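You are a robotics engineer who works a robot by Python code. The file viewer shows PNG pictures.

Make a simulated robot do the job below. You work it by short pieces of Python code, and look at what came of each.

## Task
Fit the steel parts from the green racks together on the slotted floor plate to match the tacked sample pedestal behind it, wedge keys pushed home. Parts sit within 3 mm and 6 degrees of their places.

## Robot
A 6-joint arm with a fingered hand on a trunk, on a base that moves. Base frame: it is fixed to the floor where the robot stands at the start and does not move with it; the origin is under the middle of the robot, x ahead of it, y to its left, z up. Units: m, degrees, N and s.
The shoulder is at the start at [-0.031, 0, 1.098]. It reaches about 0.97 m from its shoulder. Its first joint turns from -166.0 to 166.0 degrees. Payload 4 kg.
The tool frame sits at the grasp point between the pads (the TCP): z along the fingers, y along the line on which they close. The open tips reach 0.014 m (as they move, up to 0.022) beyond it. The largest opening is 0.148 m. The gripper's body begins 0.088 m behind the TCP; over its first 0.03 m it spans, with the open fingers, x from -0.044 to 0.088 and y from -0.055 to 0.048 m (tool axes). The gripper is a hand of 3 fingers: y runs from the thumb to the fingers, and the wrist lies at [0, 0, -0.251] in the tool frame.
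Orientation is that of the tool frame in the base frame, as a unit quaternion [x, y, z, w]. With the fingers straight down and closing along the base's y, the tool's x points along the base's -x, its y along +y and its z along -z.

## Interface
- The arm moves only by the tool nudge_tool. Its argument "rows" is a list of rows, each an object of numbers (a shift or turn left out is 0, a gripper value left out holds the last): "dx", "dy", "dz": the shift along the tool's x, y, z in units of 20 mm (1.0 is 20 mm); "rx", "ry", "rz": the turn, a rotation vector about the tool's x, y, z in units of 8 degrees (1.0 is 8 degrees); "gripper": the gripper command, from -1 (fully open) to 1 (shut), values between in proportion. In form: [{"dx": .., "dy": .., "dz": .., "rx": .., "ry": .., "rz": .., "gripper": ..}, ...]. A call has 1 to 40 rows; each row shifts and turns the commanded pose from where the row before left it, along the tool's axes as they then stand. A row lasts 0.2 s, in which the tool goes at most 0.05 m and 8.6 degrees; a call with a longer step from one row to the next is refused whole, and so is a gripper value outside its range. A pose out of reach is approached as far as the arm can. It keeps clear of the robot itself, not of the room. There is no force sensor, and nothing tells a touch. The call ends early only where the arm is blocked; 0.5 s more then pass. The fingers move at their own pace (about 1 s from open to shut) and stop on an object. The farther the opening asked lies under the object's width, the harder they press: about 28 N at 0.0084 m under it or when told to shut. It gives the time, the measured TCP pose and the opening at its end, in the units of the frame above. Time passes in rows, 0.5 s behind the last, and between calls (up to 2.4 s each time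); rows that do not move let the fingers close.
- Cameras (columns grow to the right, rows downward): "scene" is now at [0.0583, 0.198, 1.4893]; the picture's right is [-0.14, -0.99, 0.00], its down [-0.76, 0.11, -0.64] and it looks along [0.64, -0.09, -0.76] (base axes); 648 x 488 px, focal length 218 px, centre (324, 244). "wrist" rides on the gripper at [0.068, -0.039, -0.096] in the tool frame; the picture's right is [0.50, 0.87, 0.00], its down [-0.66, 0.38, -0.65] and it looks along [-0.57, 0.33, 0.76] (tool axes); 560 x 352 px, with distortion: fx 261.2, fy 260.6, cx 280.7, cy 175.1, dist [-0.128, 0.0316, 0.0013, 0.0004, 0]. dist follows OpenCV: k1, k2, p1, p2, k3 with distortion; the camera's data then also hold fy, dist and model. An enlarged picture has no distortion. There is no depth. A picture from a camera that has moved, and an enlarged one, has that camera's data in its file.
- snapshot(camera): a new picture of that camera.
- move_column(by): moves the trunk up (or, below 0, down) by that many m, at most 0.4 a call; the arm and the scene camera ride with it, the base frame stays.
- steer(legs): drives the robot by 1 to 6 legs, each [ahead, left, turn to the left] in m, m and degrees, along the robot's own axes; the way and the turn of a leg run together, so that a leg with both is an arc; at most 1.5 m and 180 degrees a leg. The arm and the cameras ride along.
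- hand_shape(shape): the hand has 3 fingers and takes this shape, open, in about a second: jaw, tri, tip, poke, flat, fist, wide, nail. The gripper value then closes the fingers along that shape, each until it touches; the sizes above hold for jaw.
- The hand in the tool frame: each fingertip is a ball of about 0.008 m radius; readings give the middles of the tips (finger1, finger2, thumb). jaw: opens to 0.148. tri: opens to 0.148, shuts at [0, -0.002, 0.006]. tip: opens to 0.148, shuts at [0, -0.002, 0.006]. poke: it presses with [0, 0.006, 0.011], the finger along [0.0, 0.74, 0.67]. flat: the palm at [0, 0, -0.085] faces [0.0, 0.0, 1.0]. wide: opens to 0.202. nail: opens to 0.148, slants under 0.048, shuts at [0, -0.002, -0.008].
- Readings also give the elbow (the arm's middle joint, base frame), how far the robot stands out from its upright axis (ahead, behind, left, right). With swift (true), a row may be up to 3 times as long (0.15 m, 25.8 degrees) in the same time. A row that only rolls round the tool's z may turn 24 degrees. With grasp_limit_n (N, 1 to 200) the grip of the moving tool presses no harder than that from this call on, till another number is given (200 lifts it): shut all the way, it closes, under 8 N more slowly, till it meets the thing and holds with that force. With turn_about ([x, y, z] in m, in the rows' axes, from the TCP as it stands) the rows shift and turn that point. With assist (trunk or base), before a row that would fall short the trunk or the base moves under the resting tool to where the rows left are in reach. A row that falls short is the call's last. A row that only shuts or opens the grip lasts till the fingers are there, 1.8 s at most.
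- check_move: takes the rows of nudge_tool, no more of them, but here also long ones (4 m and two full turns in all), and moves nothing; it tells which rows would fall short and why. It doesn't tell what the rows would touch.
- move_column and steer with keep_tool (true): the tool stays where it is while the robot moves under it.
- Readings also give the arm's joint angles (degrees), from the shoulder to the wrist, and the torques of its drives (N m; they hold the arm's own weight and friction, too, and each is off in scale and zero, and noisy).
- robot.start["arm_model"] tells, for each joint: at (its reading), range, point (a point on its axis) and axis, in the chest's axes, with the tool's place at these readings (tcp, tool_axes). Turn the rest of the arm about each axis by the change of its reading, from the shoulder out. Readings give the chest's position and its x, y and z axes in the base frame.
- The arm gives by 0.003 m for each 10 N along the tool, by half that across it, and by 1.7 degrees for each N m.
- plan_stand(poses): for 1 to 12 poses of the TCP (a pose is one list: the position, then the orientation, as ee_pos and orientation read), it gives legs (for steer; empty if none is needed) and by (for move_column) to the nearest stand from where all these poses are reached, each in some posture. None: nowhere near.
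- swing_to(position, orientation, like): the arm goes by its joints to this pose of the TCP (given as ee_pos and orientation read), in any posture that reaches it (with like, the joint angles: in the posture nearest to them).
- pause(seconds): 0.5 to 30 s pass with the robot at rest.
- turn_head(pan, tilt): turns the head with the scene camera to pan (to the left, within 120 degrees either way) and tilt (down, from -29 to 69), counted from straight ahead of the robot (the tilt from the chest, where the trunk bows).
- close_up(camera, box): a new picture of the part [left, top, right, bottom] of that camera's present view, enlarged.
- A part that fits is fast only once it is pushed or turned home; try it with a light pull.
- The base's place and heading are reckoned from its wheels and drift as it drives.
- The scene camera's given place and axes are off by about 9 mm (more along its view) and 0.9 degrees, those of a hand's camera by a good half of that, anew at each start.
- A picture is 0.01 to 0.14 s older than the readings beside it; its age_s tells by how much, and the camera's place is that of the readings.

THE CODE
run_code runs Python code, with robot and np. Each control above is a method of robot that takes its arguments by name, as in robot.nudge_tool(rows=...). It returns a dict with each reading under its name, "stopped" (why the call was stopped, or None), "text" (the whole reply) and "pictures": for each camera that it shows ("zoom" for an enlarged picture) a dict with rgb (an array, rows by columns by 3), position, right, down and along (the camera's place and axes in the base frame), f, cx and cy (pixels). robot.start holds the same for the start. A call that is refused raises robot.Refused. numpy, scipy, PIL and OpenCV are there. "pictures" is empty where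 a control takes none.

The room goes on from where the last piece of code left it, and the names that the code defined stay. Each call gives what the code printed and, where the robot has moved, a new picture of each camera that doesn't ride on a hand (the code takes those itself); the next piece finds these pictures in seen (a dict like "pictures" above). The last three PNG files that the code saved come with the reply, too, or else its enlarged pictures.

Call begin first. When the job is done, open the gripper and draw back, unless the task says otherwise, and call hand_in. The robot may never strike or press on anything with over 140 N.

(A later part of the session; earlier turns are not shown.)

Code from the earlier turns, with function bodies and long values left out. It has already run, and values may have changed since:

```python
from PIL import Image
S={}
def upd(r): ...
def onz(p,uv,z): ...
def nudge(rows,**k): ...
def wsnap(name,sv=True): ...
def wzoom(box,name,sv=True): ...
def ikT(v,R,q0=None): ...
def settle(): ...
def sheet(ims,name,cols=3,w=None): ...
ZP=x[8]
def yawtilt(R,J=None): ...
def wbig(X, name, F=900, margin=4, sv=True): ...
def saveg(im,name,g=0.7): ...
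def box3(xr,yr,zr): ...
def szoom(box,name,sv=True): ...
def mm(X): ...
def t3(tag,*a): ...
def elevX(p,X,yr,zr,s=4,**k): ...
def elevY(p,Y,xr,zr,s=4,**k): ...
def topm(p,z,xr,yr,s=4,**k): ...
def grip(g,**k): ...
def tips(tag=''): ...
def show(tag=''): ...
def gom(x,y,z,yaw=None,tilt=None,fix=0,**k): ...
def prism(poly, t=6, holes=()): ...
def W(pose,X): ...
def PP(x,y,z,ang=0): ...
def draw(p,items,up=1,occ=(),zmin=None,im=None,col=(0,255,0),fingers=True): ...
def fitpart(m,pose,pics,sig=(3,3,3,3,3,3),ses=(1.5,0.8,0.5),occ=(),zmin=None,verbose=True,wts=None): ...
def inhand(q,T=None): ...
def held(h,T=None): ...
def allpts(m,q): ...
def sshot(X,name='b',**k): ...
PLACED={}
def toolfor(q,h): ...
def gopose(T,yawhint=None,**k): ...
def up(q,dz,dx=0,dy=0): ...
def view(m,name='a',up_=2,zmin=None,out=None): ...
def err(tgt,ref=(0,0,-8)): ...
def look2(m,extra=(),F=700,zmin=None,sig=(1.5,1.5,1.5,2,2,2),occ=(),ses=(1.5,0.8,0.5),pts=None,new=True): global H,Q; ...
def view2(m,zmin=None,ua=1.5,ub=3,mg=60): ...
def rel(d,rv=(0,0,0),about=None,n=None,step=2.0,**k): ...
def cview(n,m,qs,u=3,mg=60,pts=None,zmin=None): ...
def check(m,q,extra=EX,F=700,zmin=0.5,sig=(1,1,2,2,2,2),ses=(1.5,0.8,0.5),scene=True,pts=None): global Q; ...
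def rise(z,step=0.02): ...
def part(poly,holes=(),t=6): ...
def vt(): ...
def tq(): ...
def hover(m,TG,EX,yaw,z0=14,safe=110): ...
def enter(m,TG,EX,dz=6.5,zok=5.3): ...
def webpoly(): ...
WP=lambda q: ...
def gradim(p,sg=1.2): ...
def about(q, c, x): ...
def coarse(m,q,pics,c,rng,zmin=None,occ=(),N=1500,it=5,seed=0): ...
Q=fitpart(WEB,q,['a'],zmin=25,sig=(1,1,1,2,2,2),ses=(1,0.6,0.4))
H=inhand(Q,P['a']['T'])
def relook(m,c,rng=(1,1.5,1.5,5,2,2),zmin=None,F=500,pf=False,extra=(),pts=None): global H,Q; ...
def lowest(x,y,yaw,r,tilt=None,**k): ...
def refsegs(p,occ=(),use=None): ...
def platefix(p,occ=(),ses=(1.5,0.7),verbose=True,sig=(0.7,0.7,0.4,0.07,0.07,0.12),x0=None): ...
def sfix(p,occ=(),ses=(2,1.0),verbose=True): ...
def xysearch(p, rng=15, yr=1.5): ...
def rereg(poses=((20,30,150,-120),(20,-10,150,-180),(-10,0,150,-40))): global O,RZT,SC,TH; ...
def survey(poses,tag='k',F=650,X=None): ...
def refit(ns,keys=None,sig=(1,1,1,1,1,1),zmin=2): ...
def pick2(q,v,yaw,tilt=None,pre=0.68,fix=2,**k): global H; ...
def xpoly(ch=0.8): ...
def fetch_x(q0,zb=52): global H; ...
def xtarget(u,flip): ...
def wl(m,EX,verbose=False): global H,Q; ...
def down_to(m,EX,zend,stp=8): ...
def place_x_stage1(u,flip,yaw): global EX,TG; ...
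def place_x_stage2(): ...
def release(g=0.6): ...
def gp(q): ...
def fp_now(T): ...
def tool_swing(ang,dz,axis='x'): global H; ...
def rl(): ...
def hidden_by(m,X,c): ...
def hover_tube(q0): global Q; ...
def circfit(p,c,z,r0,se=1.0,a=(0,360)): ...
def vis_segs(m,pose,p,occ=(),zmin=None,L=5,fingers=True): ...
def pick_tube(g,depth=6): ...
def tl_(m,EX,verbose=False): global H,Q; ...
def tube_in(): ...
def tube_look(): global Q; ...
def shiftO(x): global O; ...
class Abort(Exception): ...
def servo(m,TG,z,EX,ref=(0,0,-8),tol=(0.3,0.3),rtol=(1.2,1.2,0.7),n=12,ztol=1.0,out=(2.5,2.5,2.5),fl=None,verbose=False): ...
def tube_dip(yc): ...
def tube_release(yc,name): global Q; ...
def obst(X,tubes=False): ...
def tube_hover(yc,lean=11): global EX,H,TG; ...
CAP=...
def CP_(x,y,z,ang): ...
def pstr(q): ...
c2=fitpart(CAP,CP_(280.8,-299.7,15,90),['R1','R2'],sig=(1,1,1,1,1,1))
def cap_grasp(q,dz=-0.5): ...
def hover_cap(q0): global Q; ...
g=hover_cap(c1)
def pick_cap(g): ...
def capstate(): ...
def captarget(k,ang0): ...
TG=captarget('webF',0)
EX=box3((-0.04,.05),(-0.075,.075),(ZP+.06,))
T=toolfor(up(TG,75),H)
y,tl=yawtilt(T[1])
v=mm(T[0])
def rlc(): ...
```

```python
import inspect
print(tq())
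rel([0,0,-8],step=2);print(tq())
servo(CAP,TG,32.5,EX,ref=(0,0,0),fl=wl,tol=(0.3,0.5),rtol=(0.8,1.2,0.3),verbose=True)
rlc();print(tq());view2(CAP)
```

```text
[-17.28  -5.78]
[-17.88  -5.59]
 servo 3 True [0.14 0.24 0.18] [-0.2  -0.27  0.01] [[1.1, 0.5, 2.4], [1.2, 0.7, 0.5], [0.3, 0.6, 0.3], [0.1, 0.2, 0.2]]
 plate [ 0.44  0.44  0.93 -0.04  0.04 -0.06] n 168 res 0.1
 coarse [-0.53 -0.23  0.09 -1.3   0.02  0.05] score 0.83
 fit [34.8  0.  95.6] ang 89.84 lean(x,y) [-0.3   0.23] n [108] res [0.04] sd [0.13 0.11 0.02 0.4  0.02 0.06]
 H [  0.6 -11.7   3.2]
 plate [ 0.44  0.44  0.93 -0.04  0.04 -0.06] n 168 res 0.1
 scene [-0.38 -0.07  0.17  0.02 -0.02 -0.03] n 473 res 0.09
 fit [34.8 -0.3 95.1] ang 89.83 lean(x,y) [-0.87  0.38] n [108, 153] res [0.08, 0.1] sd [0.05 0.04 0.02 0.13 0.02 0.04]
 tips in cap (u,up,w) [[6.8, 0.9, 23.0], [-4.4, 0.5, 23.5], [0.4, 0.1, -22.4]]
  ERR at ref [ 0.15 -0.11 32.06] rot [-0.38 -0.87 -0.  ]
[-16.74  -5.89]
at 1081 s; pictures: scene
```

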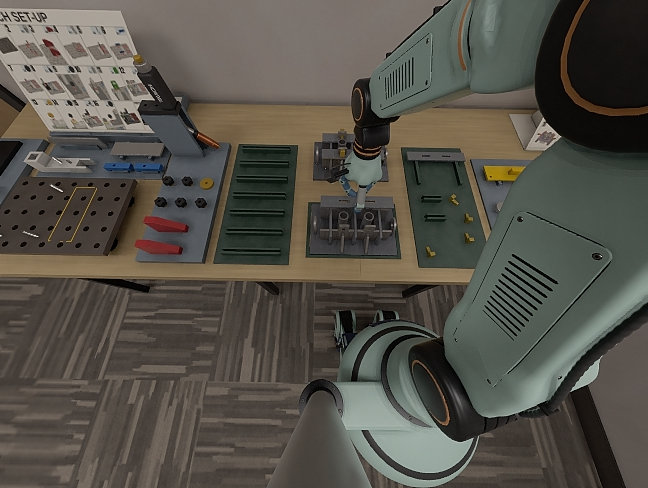

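```python
t0=tq()
for d in (3,3,4):
    rel([0,0,-d],step=1);wl(CAP,EX,True);err(TG,(0,0,0));print(tq()-t0);capstate()
    if abs((tq()-t0)[1])>1.5: break
view(CAP,up_=1.3)
```

```text
[34.5 -0.1 93.2] ang 89.71 lean(x,y) [-0.72  0.02]
  ERR at ref [-0.25  0.14 30.23] rot [-0.02 -0.72 -0.13]
[-0.78  0.4 ]
 tips in cap (u,up,w) [[6.6, 0.4, 23.0], [-4.5, 0.1, 23.5], [0.1, -0.5, -22.4]]
    [34.1  0.1 89.8] ang 89.87 lean(x,y) [-0.51 -0.03]
  ERR at ref [-0.65  0.29 26.84] rot [ 0.03 -0.51  0.03]
[-1.26  0.45]
 tips in cap (u,up,w) [[6.5, 0.4, 23.0], [-4.6, 0.2, 23.5], [0.1, -0.6, -22.4]]
    [34.3  0.1 86.5] ang 89.86 lean(x,y) [-0.44  0.04]
  ERR at ref [-0.36  0.35 23.51] rot [-0.04 -0.44  0.03]
[-0.94  0.48]
 tips in cap (u,up,w) [[6.5, 0.5, 23.0], [-4.6, 0.2, 23.5], [0.1, -0.6, -22.4]]
at 1085 s; pictures: scene, a.png
```

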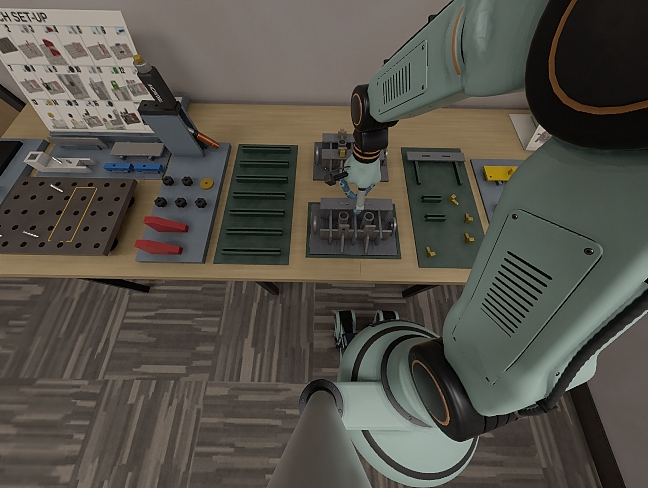

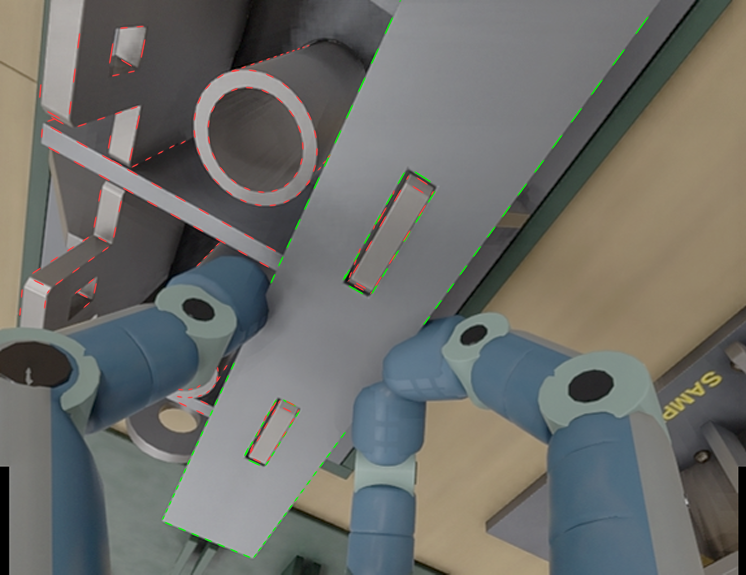

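```python
t0=tq()
for d in (6,5,4,3):
    rel([0,0,-d],step=1.5);wl(CAP,EX,True);e,_=err(TG,(0,0,0));print(tq()-t0)
    if abs((tq()-t0)[1])>1.5 or e[2]<6: break
capstate();view(CAP,up_=1.3)
```

```text
[33.9 -0.1 80.6] ang 89.71 lean(x,y) [-0.24 -0.09]
  ERR at ref [-0.78  0.12 17.6 ] rot [ 0.09 -0.24 -0.13]
[0.11 0.06]
    [34.2  0.1 75.8] ang 89.61 lean(x,y) [-0.32 -0.59]
  ERR at ref [-0.5   0.25 12.8 ] rot [ 0.59 -0.32 -0.23]
[-0.53  0.04]
    [34.1  0.1 70.8] ang 89.69 lean(x,y) [-0.19 -0.73]
  ERR at ref [-0.58  0.32  7.85] rot [ 0.73 -0.19 -0.15]
[-0.44  0.27]
    [34.2  0.3 69.1] ang 89.75 lean(x,y) [-0.24 -0.6 ]
  ERR at ref [-0.46  0.51  6.12] rot [ 0.6  -0.24 -0.09]
[-0.39  0.18]
 tips in cap (u,up,w) [[6.9, 0.9, 23.2], [-4.3, 0.5, 23.8], [0.2, -0.5, -22.2]]
at 1089 s; pictures: scene, a.png
```

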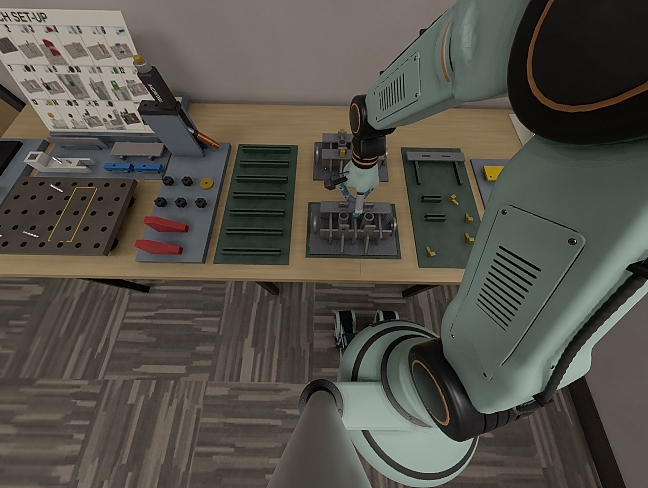

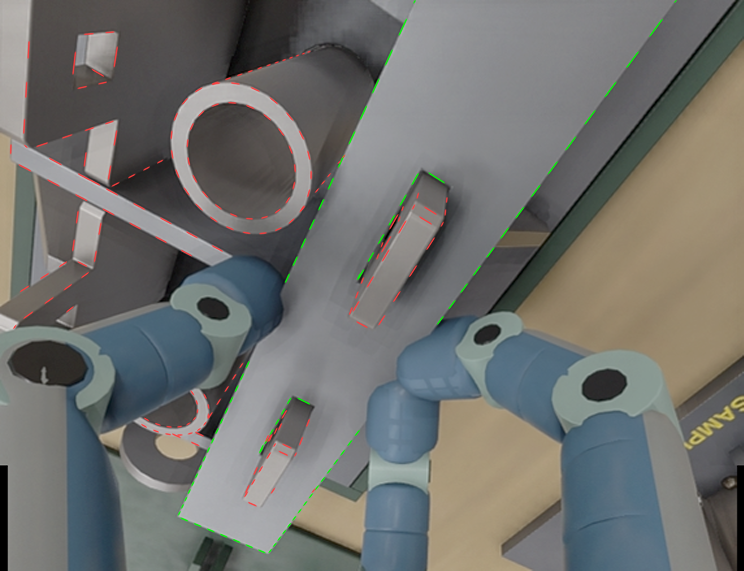

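```python
t0=tq();rel([0,0,-2],step=1);wl(CAP,EX,True);print(tq()-t0)
grip(0.15);settle();tips();print(tq()-t0)
wbig(np.r_[allpts(CAP,TG),EX],'a',420)
r=np.linalg.norm(np.array(S['r']['fingertips'])[:,:2],axis=1)*1000;print(r)
```

```text
[34.3 -0.1 68.3] ang 89.78 lean(x,y) [-0.19 -0.72]
[2.97 0.98]
 jaw w 0.0629 [[33.5, 20.5, 5.8], [-34.4, 20.0, 6.1], [-0.2, -39.2, 5.2]]
[1.16 0.63]
[39.2747 39.7915 39.2005]
at 1092 s; pictures: scene, a.png
```

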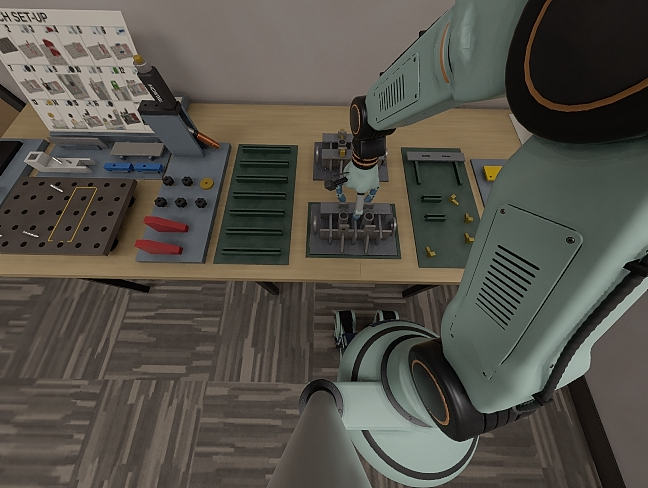

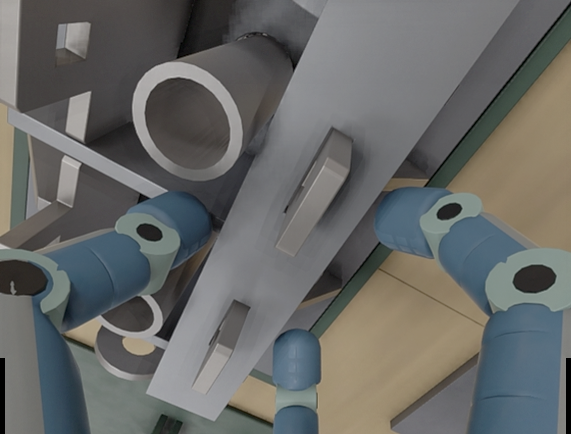

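```python
rel([0,0,12],step=3);rel([0,0,25],step=6);settle();show();print(tq())
q=check(CAP,TG,extra=EX,F=500);err(TG,(0,0,0));view2(CAP)
```

```text
t 1095.8  [ 46.1  -0.9 104.5] yaw -91.36 tilt [-0.08  7.93] w 0.0629 J [-15.4, 14.6, 0.0, 111.6, -0.3, 52.9, 17.6]
[-15.82  -5.1 ]
 plate [-0.32  0.39  0.1  -0.06  0.13  0.1 ] n 230 res 0.14
 scene [ 0.08 -0.2   0.24 -0.03 -0.02 -0.02] n 454 res 0.11
 fit [34.7 -0.4 62.9] ang 89.96 lean(x,y) [-0.38  0.04] n [94, 116] res [0.05, 0.11] sd [0.05 0.06 0.02 0.17 0.02 0.05]
  ERR at ref [ 0.01 -0.24 -0.14] rot [-0.05 -0.38  0.12]
at 1096 s; pictures: scene
```

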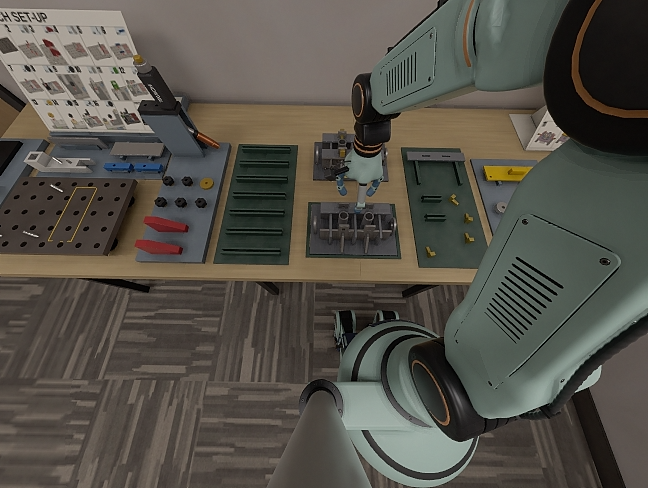

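```python
PLACED['capF']=(CAP,q)
rise(150);grip(-0.02);print(pstr(c2));g=hover_cap(c2)
```

```text
[ 280.5 -299.9   15.1] ang 90.06 lean(x,y) [-0.98 -0.3 ]
 t 1103.3  [ 289.2 -300.5   55.9] yaw -89.99 tilt [-0.01 -0.34] w 0.0745 J [16.7, 49.3, 0.0, 55.2, 2.9, 66.7, -17.0]
 coarse [-0.55 -0.1  -0.87  0.04 -0.1  -0.04] score 0.83
 fit [ 279.7 -300.6   14.9] ang 89.94 lean(x,y) [-1.14 -0.19] n [155] res [0.14] sd [0.12 0.14 0.03 0.18 0.03 0.08]
at 1103 s; pictures: scene, a.png
```

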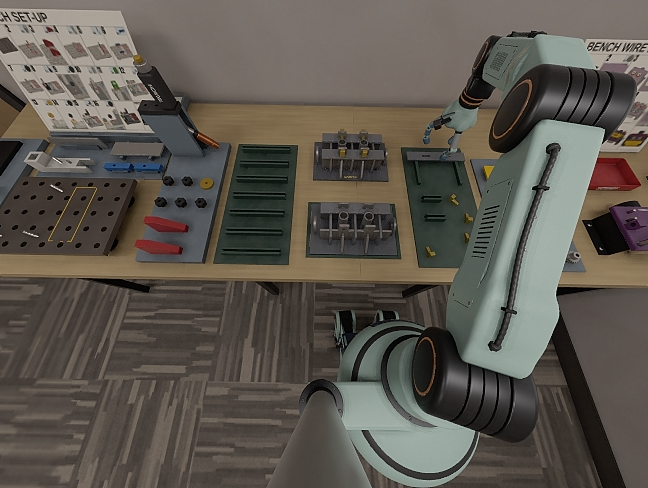

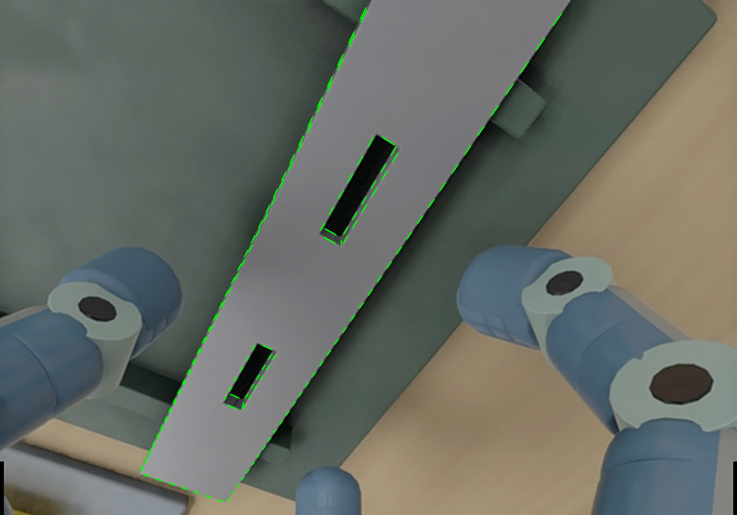

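```python
pick_cap(g);capstate()
```

```text
at grasp t 1105.8  [ 287.  -300.    18.1] yaw -89.98 tilt [-0.    0.29] w 0.0745 J [16.5, 52.1, 0.0, 56.2, 2.7, 63.5, -16.9]
 jaw w 0.0427 [[7.5, 12.7, -1.3], [-10.0, 12.7, -1.7], [-0.3, -31.3, 5.7]]
 jaw w 0.0399 [[4.5, 12.6, -1.0], [-8.3, 12.6, -0.6], [-0.3, -31.3, 5.7]]
[-25.97  -6.56] [-27.41  -7.26]
 coarse [-1.59  1.34 -2.76 -6.42 -0.92  0.94] score 0.85
 fit [ 277.6 -301.3   22.7] ang 89.17 lean(x,y) [-7.07 -1.16] n [110] res [0.07] sd [0.14 0.13 0.03 0.39 0.02 0.06]
 H [ -1.5 -10.3   1.3]
 t 1110.3  [ 287.9 -299.7   24. ] yaw -90.00 tilt [0.03 0.14] w 0.0399 J [16.5, 51.5, 0.0, 56.3, 2.8, 63.8, -16.9]
 tips in cap (u,up,w) [[6.4, -0.7, 22.9], [-6.4, -0.9, 23.1], [0.8, -1.8, -21.4]]
at 1110 s; pictures: scene, a.png
```

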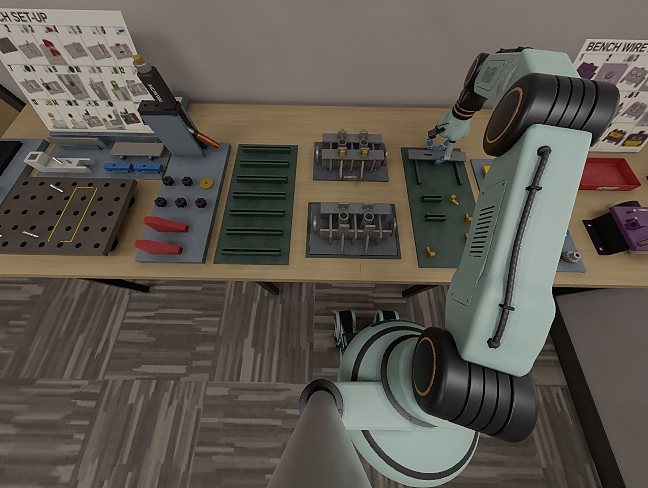

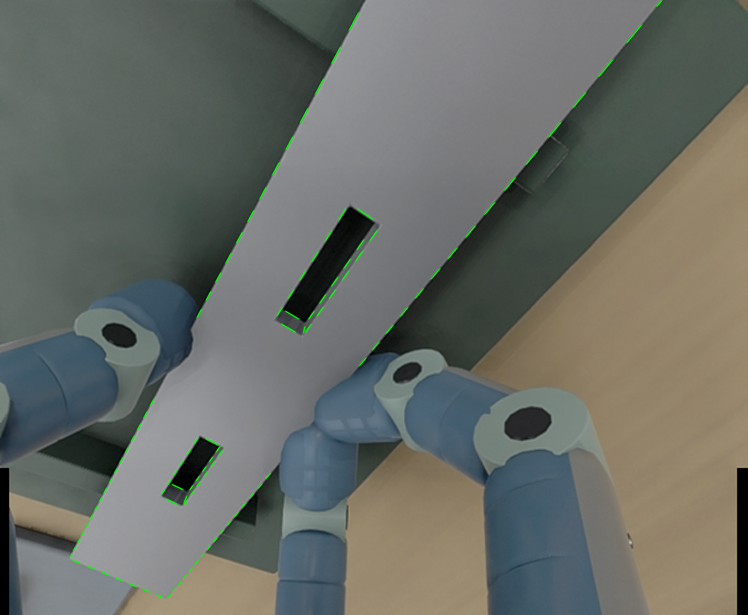

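```python
rel([0,0,30],step=4);relook(CAP,(0,0,0),rng=(1.5,2,2,4,2,2),F=450);capstate();tips()
```

```text
 coarse [-0.49 -0.72  0.15 -0.41 -0.06  0.05] score 0.83
 fit [ 277.9 -301.2   52.3] ang 89.11 lean(x,y) [-7.06 -1.28] n [110] res [0.05] sd [0.12 0.12 0.03 0.37 0.02 0.06]
 H [ -1.7 -10.3   1.5]
 tips in cap (u,up,w) [[6.6, -0.6, 22.9], [-6.2, -0.7, 23.1], [0.9, -1.6, -21.4]]
 jaw w 0.0399 [[4.5, 12.6, -1.0], [-8.3, 12.6, -0.6], [-0.3, -31.3, 5.7]]
at 1112 s; pictures: scene, 1674_zoom.png, 1675_zoom.png
```

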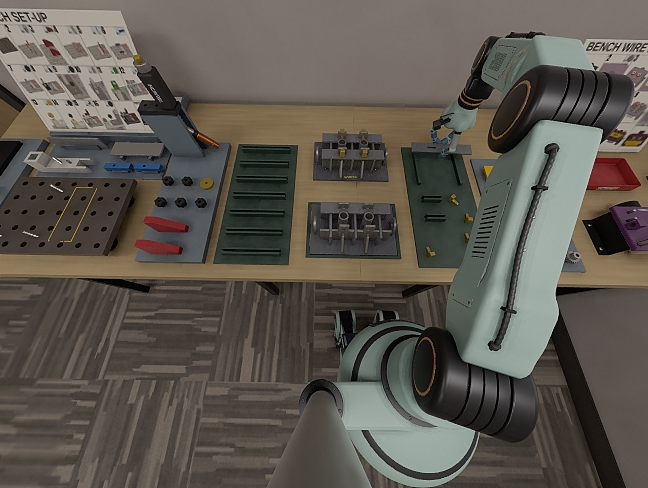

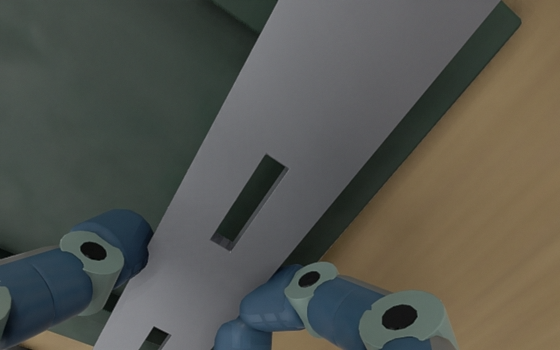

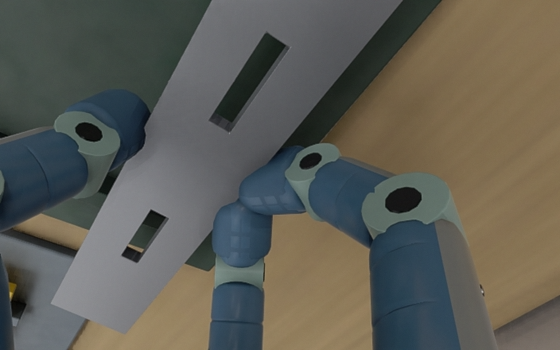

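```python
TG=captarget('webN',180);print(pstr(TG))
T=toolfor(up(TG,0.06) if False else (TG[0]+[0,0,0.06],TG[1]),H);print(mm(T[0]),yawtilt(T[1]));print(np.round(ikT(T[0],T[1])[0] if isinstance(ikT(T[0],T[1]),tuple) else ikT(T[0],T[1]),1))
rise(150,step=0.012)
gom(60,-200,150,-90,step=0.02);show()
gom(-45,-30,150,45,step=0.02,astep=6);show();tips()
```

```text
[-34.7   0.2  63. ] ang -90.09 lean(x,y) [ 0. -0.]
[-45.1  -1.6 123.1] (np.float64(-269.12409153371703), array([ 1.376 , -7.2738,  0.    ]))
[-23.1  -6.1   0.  138.1  -9.4  33.  210. ]
 t 1117.7  [  59.4 -199.4  148.5] yaw -90.00 tilt [-0.14 -0.14] w 0.0389 J [12.2, 6.4, 0.0, 114.8, 2.3, 50.0, -12.9]
 t 1122.8  [-44.  -29.6 151.3] yaw 45.06 tilt [-0.03  0.03] w 0.0395 J [-17.0, -6.7, 0.0, 131.8, -3.6, 46.5, -115.1]
 jaw w 0.0395 [[4.1, 11.7, -1.1], [-6.6, 11.8, -1.4], [-0.3, -32.7, 6.4]]
at 1123 s; pictures: scene
```

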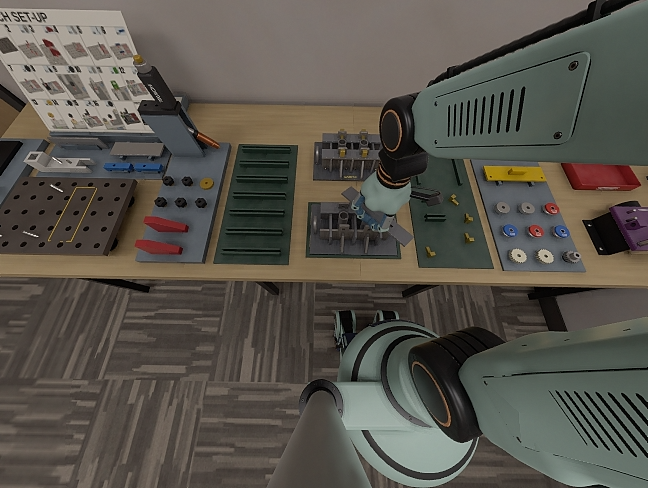

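```python
gopose(T,90,step=0.012,astep=5);settle();show();tips()
EX=box3((-0.05,.04),(-0.075,.075),(ZP+.06,))
relook(CAP,(0,0,0),rng=(2.5,3,3,5,2,2),F=450,pf=True,extra=EX);capstate();err(TG,(0,0,0));view(CAP,up_=1.2)
```

```text
t 1125.9  [-45.7  -1.9 122.5] yaw 90.83 tilt [ 1.51 -7.39] w 0.0395 J [-22.9, -6.2, 0.0, 138.3, -9.2, 32.6, -150.3]
 jaw w 0.0395 [[4.1, 11.7, -1.1], [-6.6, 11.8, -1.4], [-0.3, -32.7, 6.4]]
 plate [ 0.47  0.38  0.11  0.01 -0.01  0.15] n 147 res 0.1
 coarse [-0.02 -0.44 -0.39 -0.04 -0.07  1.21] score 0.82
 fit [-34.4   0.3 122.1] ang -90.14 lean(x,y) [0.23 1.  ] n [108] res [0.04] sd [0.11 0.12 0.03 0.36 0.02 0.06]
 H [ -1.6 -10.6   2. ]
 tips in cap (u,up,w) [[6.2, -0.2, 22.4], [-4.5, 0.5, 22.8], [0.8, -1.5, -22.5]]
  ERR at ref [ 0.28  0.1  59.09] rot [-1.    0.23 -0.05]
at 1126 s; pictures: scene, a.png
```

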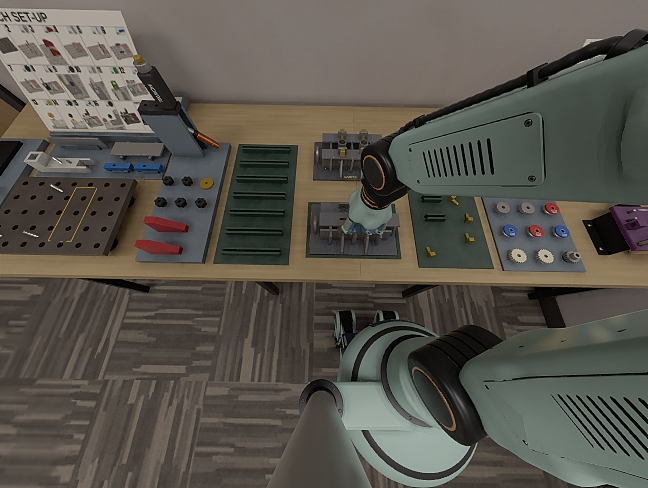

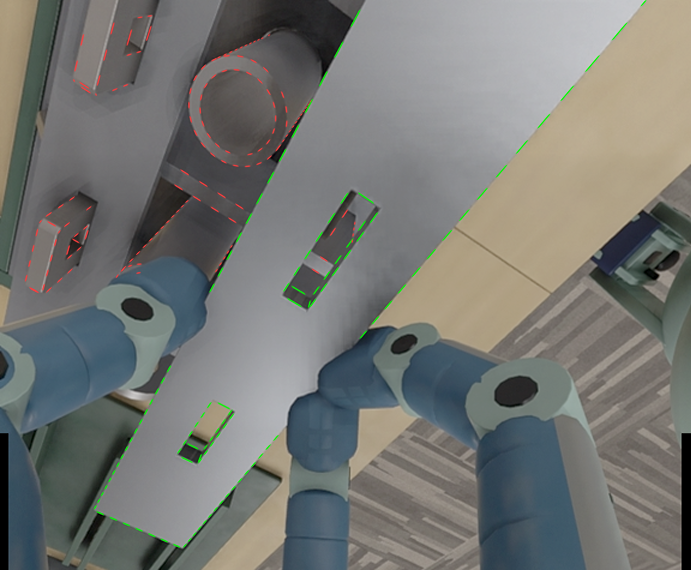

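```python
Tf=toolfor((TG[0]+[0,0,0.004],TG[1]),H);print(ikT(Tf[0],Tf[1]))
print(tq());rel([0,0,-18],step=3);wl(CAP,EX,True);rel([0,0,-7],step=2);print(tq())
servo(CAP,TG,32.5,EX,ref=(0,0,0),fl=wl,tol=(0.3,0.5),rtol=(0.8,1.2,0.3),verbose=True)
rlc();print(tq());view(CAP,up_=1.2)
```

```text
(array([ -21.6,    1.6,    0. ,  141.9,  -10.7,   20.5, -149.4]), 0.0)
[-9.85 -5.86]
    [-34.5  -0.1 105.3] ang -90.11 lean(x,y) [0.17 0.76]
[-10.79  -5.37]
 servo 4 True [ 0.03 -0.08 -0.72] [-0.19  0.51  0.19] [[0.2, -0.1, 2.4], [0.5, 0.1, 1.1], [0.1, -0.8, 0.2], [0.4, 0.3, 0.3], [0.0, -0.1, -0.7]]
 plate [ 0.1  -0.16 -0.28 -0.01  0.04  0.26] n 138 res 0.08
 coarse [-0.63 -0.8   0.21 -2.84 -0.1  -0.24] score 0.82
 fit [-34.7   0.1  94.7] ang -89.90 lean(x,y) [0.6  0.19] n [108] res [0.03] sd [0.11 0.11 0.02 0.36 0.02 0.06]
 H [ -1.6 -10.9   2. ]
 plate [ 0.1  -0.16 -0.28 -0.01  0.04  0.26] n 138 res 0.08
 scene [ 0.03  0.09 -0.02 -0.01 -0.   -0.05] n 141 res 0.12
 fit [-34.7   0.5  94.7] ang -89.95 lean(x,y) [0.33 0.02] n [108, 75] res [0.07, 0.08] sd [0.05 0.06 0.02 0.21 0.02 0.05]
 tips in cap (u,up,w) [[6.4, -0.1, 22.7], [-4.3, 0.6, 23.1], [1.1, -1.4, -22.2]]
  ERR at ref [ 0.04  0.26 31.67] rot [-0.02  0.33  0.14]
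[-10.77  -5.11]
at 1134 s; pictures: scene, a.png
```

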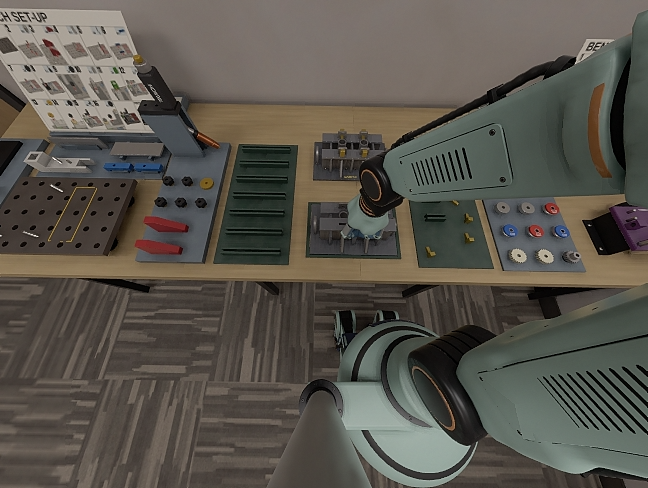

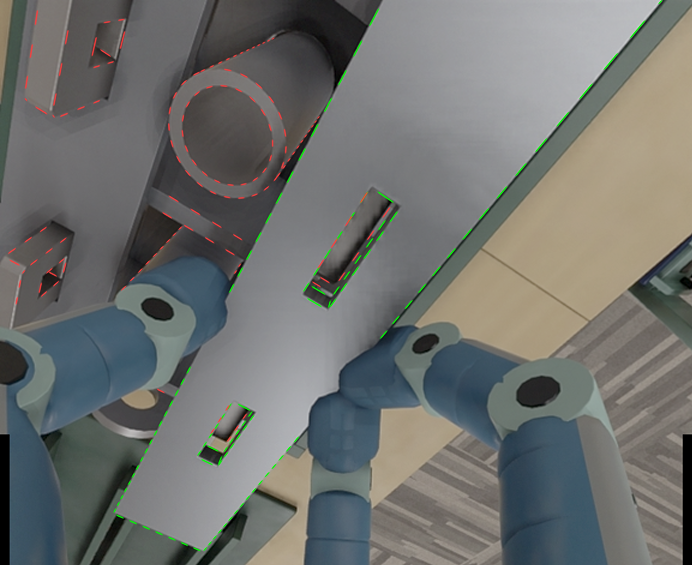

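```python
t0=tq()
for d in (3,3,4,6,5,3):
    z0=mm(Q[0])[2]
    rel([0,0,-d],step=1.2);wl(CAP,EX,True);e,_=err(TG,(0,0,0));print(tq()-t0)
    if abs((tq()-t0)[1])>1.5 or e[2]<7 or abs(e[0])>1.0: break
capstate();view(CAP,up_=1.2)
```

```text
[-34.7   0.   92.6] ang -89.95 lean(x,y) [1.01 0.42]
  ERR at ref [ 0.03 -0.2  29.65] rot [-0.42  1.02  0.14]
[-0.36 -0.17]
    [-34.3  -0.3  90.3] ang -89.98 lean(x,y) [0.95 0.89]
  ERR at ref [ 0.43 -0.51 27.32] rot [-0.89  0.95  0.11]
[-0.09 -0.08]
    [-34.3   0.1  85.1] ang -89.93 lean(x,y) [0.4  0.16]
  ERR at ref [ 0.37 -0.07 22.15] rot [-0.16  0.4   0.16]
[-0.11 -0.07]
    [-34.3   0.4  79.4] ang -89.90 lean(x,y) [0.86 0.54]
  ERR at ref [ 0.37  0.23 16.36] rot [-0.54  0.87  0.19]
[-0.62  0.  ]
    [-34.3   0.4  73.4] ang -89.98 lean(x,y) [0.62 0.85]
  ERR at ref [ 0.44  0.17 10.41] rot [-0.85  0.62  0.11]
[-0.2   0.19]
    [-34.4   0.5  71.6] ang -89.82 lean(x,y) [0.81 1.02]
  ERR at ref [0.3  0.26 8.6 ] rot [-1.02  0.81  0.27]
[-1.11 -0.41]
 tips in cap (u,up,w) [[5.6, -0.3, 22.8], [-5.0, 0.5, 23.1], [0.6, -1.2, -22.1]]
at 1141 s; pictures: scene, a.png
```

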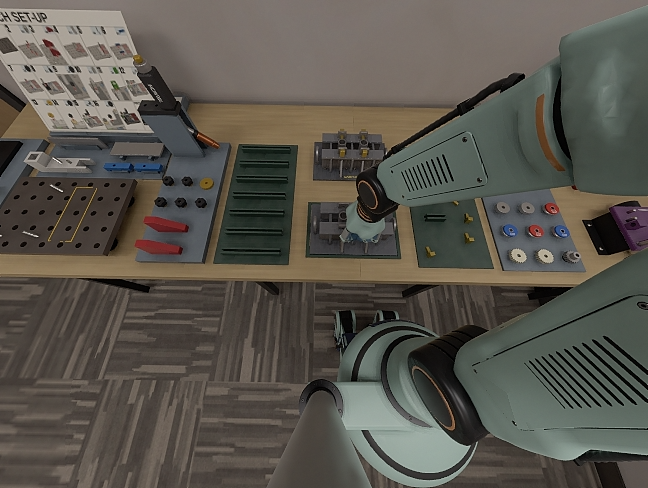

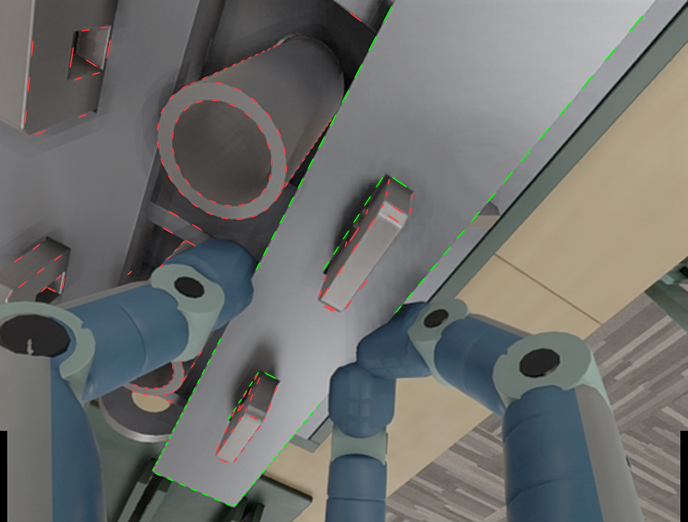

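```python
t0=tq();rel([0,0,-2],step=1);wl(CAP,EX,True);print(tq()-t0)
grip(0.15);settle();tips();print(tq()-t0)
r=np.linalg.norm(np.array(S['r']['fingertips'])[:,:2],axis=1)*1000;print(r)
if r.min()>36:
    rel([0,0,12],step=3);rel([0,0,25],step=6);settle();show();print(tq())
    q=check(CAP,TG,extra=EX,F=450);err(TG,(0,0,0));view(CAP,up_=1.3)
```

```text
[-34.4   0.4  69.4] ang -89.90 lean(x,y) [ 0.89 -0.67]
[0.66 0.35]
 jaw w 0.0623 [[33.8, 19.7, 6.1], [-34.5, 18.9, 6.4], [-0.1, -40.5, 5.7]]
[1.53 1.46]
[39.122  39.3378 40.5001]
 t 1147.0  [-46.2  -1.  106.5] yaw 90.80 tilt [ 2.   -7.37] w 0.0623 J [-22.5, -4.1, 0.0, 139.5, -9.0, 29.1, -150.5]
[-8.84 -4.68]
 plate [ 0.45  0.28 -0.02 -0.03 -0.01  0.07] n 206 res 0.11
 scene [ 0.11 -0.17 -0.38 -0.02 -0.   -0.14] n 135 res 0.1
 fit [-34.4   0.4  63. ] ang -90.02 lean(x,y) [-0.25  0.09] n [91, 66] res [0.04, 0.07] sd [0.06 0.07 0.02 0.25 0.02 0.06]
  ERR at ref [0.31 0.16 0.01] rot [-0.09 -0.25  0.07]
at 1147 s; pictures: scene, a.png
```

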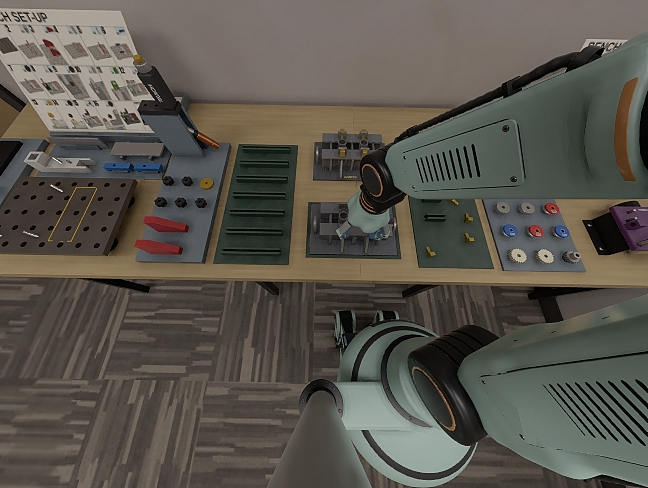

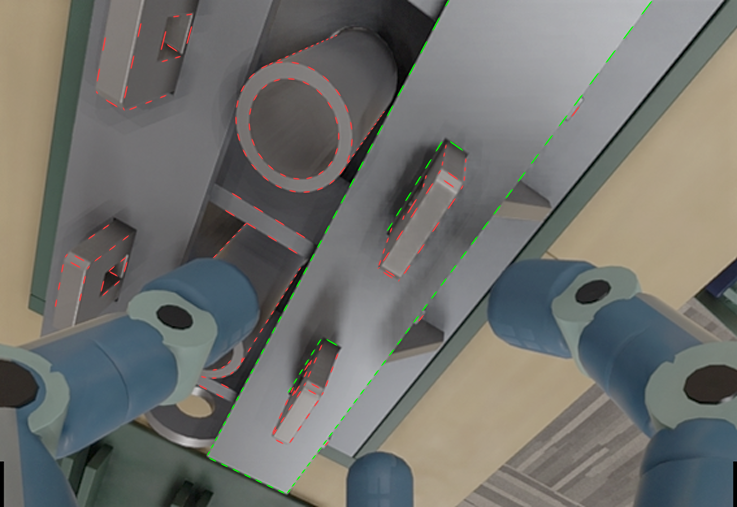

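```python
PLACED['capN']=(CAP,q)
rise(150);grip(-0.6)
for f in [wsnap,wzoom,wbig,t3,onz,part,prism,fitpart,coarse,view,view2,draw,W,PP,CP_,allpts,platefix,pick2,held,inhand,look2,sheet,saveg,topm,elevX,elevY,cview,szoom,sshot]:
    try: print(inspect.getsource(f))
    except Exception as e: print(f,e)
```

```text
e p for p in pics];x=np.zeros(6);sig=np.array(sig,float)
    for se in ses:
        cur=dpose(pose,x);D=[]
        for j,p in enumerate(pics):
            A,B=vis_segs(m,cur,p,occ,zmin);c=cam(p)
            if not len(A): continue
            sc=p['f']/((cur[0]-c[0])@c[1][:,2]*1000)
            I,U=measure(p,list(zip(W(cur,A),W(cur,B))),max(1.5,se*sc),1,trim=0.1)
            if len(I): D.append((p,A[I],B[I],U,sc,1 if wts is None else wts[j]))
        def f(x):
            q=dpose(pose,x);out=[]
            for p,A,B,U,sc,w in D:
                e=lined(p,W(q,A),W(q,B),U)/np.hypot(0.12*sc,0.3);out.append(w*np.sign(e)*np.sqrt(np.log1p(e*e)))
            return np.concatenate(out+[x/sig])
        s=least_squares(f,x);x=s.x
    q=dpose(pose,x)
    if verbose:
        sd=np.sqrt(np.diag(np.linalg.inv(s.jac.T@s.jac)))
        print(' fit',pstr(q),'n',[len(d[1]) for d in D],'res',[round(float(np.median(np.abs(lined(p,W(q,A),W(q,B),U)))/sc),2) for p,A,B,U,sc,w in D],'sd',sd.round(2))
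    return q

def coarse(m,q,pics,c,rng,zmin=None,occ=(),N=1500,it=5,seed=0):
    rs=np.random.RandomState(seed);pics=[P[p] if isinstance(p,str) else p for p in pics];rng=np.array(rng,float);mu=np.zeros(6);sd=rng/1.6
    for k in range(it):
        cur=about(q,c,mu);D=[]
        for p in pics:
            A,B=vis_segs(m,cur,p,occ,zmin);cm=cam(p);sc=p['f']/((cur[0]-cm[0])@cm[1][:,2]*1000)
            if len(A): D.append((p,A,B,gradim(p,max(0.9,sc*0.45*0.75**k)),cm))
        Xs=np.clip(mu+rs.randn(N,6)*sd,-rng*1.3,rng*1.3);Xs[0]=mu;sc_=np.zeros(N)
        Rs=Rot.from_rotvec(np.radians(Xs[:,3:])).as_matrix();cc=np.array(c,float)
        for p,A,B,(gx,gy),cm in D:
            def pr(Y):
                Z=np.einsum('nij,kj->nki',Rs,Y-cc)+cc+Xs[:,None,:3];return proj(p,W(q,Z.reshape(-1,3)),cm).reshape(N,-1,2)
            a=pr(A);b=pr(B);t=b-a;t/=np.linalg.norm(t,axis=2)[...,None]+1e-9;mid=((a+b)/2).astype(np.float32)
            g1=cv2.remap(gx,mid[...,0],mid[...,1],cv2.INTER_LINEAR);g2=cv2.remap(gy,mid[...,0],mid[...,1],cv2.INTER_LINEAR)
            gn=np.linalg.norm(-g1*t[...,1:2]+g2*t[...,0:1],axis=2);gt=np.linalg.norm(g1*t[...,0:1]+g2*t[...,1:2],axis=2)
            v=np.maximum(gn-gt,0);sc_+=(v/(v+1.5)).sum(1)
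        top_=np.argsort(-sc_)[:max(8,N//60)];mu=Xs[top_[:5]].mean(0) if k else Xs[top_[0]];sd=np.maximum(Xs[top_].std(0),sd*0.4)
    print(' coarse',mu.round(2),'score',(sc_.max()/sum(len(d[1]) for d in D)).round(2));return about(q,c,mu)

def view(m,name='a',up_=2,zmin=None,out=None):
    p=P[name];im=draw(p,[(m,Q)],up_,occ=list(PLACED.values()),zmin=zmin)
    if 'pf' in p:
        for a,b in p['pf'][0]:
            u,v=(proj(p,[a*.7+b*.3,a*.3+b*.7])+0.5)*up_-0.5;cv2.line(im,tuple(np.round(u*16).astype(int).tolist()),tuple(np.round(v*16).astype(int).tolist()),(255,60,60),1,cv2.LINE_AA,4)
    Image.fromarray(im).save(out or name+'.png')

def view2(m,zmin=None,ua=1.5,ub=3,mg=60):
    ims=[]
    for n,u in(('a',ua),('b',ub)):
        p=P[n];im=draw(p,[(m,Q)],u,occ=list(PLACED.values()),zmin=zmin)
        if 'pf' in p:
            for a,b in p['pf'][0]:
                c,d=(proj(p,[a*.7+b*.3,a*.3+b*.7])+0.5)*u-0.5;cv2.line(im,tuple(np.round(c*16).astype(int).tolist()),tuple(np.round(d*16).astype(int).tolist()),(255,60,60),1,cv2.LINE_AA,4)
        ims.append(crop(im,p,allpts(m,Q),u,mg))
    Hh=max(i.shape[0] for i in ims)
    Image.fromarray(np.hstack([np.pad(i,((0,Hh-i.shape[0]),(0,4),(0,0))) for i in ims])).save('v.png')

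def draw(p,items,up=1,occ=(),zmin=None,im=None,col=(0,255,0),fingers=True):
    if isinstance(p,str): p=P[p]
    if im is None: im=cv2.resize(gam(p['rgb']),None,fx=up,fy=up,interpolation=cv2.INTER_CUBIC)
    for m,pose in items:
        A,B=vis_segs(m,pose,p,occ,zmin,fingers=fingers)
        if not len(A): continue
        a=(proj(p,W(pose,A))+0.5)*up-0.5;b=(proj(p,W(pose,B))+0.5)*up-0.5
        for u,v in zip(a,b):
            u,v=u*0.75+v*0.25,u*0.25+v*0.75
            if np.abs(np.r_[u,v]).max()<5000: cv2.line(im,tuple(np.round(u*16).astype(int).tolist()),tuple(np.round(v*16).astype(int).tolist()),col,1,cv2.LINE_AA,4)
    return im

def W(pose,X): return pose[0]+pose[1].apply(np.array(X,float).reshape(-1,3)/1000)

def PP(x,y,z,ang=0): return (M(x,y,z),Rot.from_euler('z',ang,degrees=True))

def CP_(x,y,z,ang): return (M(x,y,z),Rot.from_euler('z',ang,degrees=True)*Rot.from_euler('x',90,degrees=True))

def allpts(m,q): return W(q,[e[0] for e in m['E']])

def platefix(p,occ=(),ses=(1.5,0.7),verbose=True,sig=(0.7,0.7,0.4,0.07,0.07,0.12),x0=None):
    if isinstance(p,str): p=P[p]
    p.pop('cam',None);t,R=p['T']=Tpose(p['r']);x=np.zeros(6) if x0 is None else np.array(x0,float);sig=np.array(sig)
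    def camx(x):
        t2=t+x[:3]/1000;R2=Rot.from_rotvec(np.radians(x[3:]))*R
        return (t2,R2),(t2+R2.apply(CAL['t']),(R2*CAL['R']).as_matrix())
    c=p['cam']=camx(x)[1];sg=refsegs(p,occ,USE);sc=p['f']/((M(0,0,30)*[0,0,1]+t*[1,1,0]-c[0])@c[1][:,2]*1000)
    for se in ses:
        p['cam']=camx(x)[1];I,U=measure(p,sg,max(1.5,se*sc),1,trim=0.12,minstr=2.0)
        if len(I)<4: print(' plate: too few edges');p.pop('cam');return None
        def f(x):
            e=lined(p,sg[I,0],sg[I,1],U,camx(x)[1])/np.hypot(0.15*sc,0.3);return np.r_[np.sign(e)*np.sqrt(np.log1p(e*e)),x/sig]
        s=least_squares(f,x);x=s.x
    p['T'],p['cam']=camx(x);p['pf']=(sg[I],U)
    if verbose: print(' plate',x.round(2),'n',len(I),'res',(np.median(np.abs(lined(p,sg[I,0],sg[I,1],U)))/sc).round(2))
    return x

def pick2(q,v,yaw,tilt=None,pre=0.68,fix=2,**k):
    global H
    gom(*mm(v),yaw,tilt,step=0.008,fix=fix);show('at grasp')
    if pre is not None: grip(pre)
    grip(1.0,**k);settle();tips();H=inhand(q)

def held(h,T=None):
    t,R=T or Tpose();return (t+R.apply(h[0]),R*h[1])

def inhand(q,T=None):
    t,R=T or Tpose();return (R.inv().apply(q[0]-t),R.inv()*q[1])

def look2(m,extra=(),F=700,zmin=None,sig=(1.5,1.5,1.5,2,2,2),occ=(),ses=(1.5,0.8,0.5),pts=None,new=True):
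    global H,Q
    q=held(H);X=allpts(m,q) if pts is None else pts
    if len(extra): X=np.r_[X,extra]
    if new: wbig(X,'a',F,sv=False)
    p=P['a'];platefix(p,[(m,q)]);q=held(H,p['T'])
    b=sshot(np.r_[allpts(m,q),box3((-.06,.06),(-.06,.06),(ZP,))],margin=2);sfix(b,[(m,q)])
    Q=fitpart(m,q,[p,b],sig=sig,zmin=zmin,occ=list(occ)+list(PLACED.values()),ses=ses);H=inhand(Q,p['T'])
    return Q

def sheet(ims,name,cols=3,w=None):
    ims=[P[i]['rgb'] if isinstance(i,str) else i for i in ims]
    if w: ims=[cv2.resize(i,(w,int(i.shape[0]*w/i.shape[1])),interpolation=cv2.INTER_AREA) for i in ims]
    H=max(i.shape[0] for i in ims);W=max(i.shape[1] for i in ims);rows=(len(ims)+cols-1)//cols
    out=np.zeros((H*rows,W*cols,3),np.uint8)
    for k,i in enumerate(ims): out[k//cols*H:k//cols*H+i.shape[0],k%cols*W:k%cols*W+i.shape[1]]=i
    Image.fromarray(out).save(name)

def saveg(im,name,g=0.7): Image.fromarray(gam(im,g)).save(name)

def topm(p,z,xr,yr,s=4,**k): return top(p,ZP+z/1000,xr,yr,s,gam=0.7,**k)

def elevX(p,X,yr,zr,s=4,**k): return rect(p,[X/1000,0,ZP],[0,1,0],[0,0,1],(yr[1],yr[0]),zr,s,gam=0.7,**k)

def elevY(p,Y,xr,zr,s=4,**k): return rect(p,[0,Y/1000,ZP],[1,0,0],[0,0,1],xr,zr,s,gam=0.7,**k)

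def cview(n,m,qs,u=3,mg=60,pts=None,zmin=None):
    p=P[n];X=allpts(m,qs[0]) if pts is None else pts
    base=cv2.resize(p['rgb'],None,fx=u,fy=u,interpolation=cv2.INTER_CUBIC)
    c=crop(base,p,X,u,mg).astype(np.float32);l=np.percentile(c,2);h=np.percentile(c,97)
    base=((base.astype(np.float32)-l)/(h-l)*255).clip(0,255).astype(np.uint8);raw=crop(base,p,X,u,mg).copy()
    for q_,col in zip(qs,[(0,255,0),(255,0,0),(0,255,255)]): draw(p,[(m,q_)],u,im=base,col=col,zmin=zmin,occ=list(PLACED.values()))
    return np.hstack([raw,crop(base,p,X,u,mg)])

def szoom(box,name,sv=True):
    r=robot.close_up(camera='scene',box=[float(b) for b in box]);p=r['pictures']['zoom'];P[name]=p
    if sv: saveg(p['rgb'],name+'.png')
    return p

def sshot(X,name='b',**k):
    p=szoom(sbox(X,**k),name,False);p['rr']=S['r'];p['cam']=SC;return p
at 1149 s; pictures: scene
```

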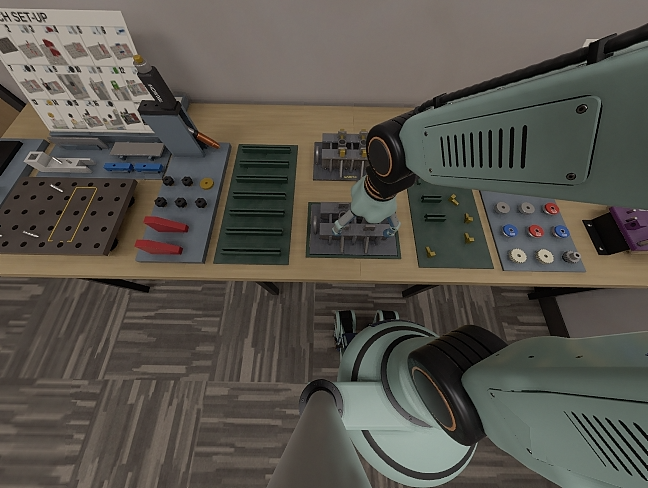

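```python
grip(-1)
gom(-20,-60,170,0);show()
b=sshot(box3((-.12,.14),(-.39,-.19),(ZP,)),'K0')
im=topm(b,-2,(-120,140),(-390,-190),s=4);Image.fromarray(im).save('k_top.png');saveg(b['rgb'],'K0.png')
```

```text
t 1153.4  [-19.1 -58.8 170.1] yaw -0.13 tilt [0.24 0.2 ] w 0.1478 J [-10.4, -6.2, 0.0, 127.2, -1.7, 50.4, -77.8]
at 1153 s; pictures: scene, k_top.png, K0.png
```

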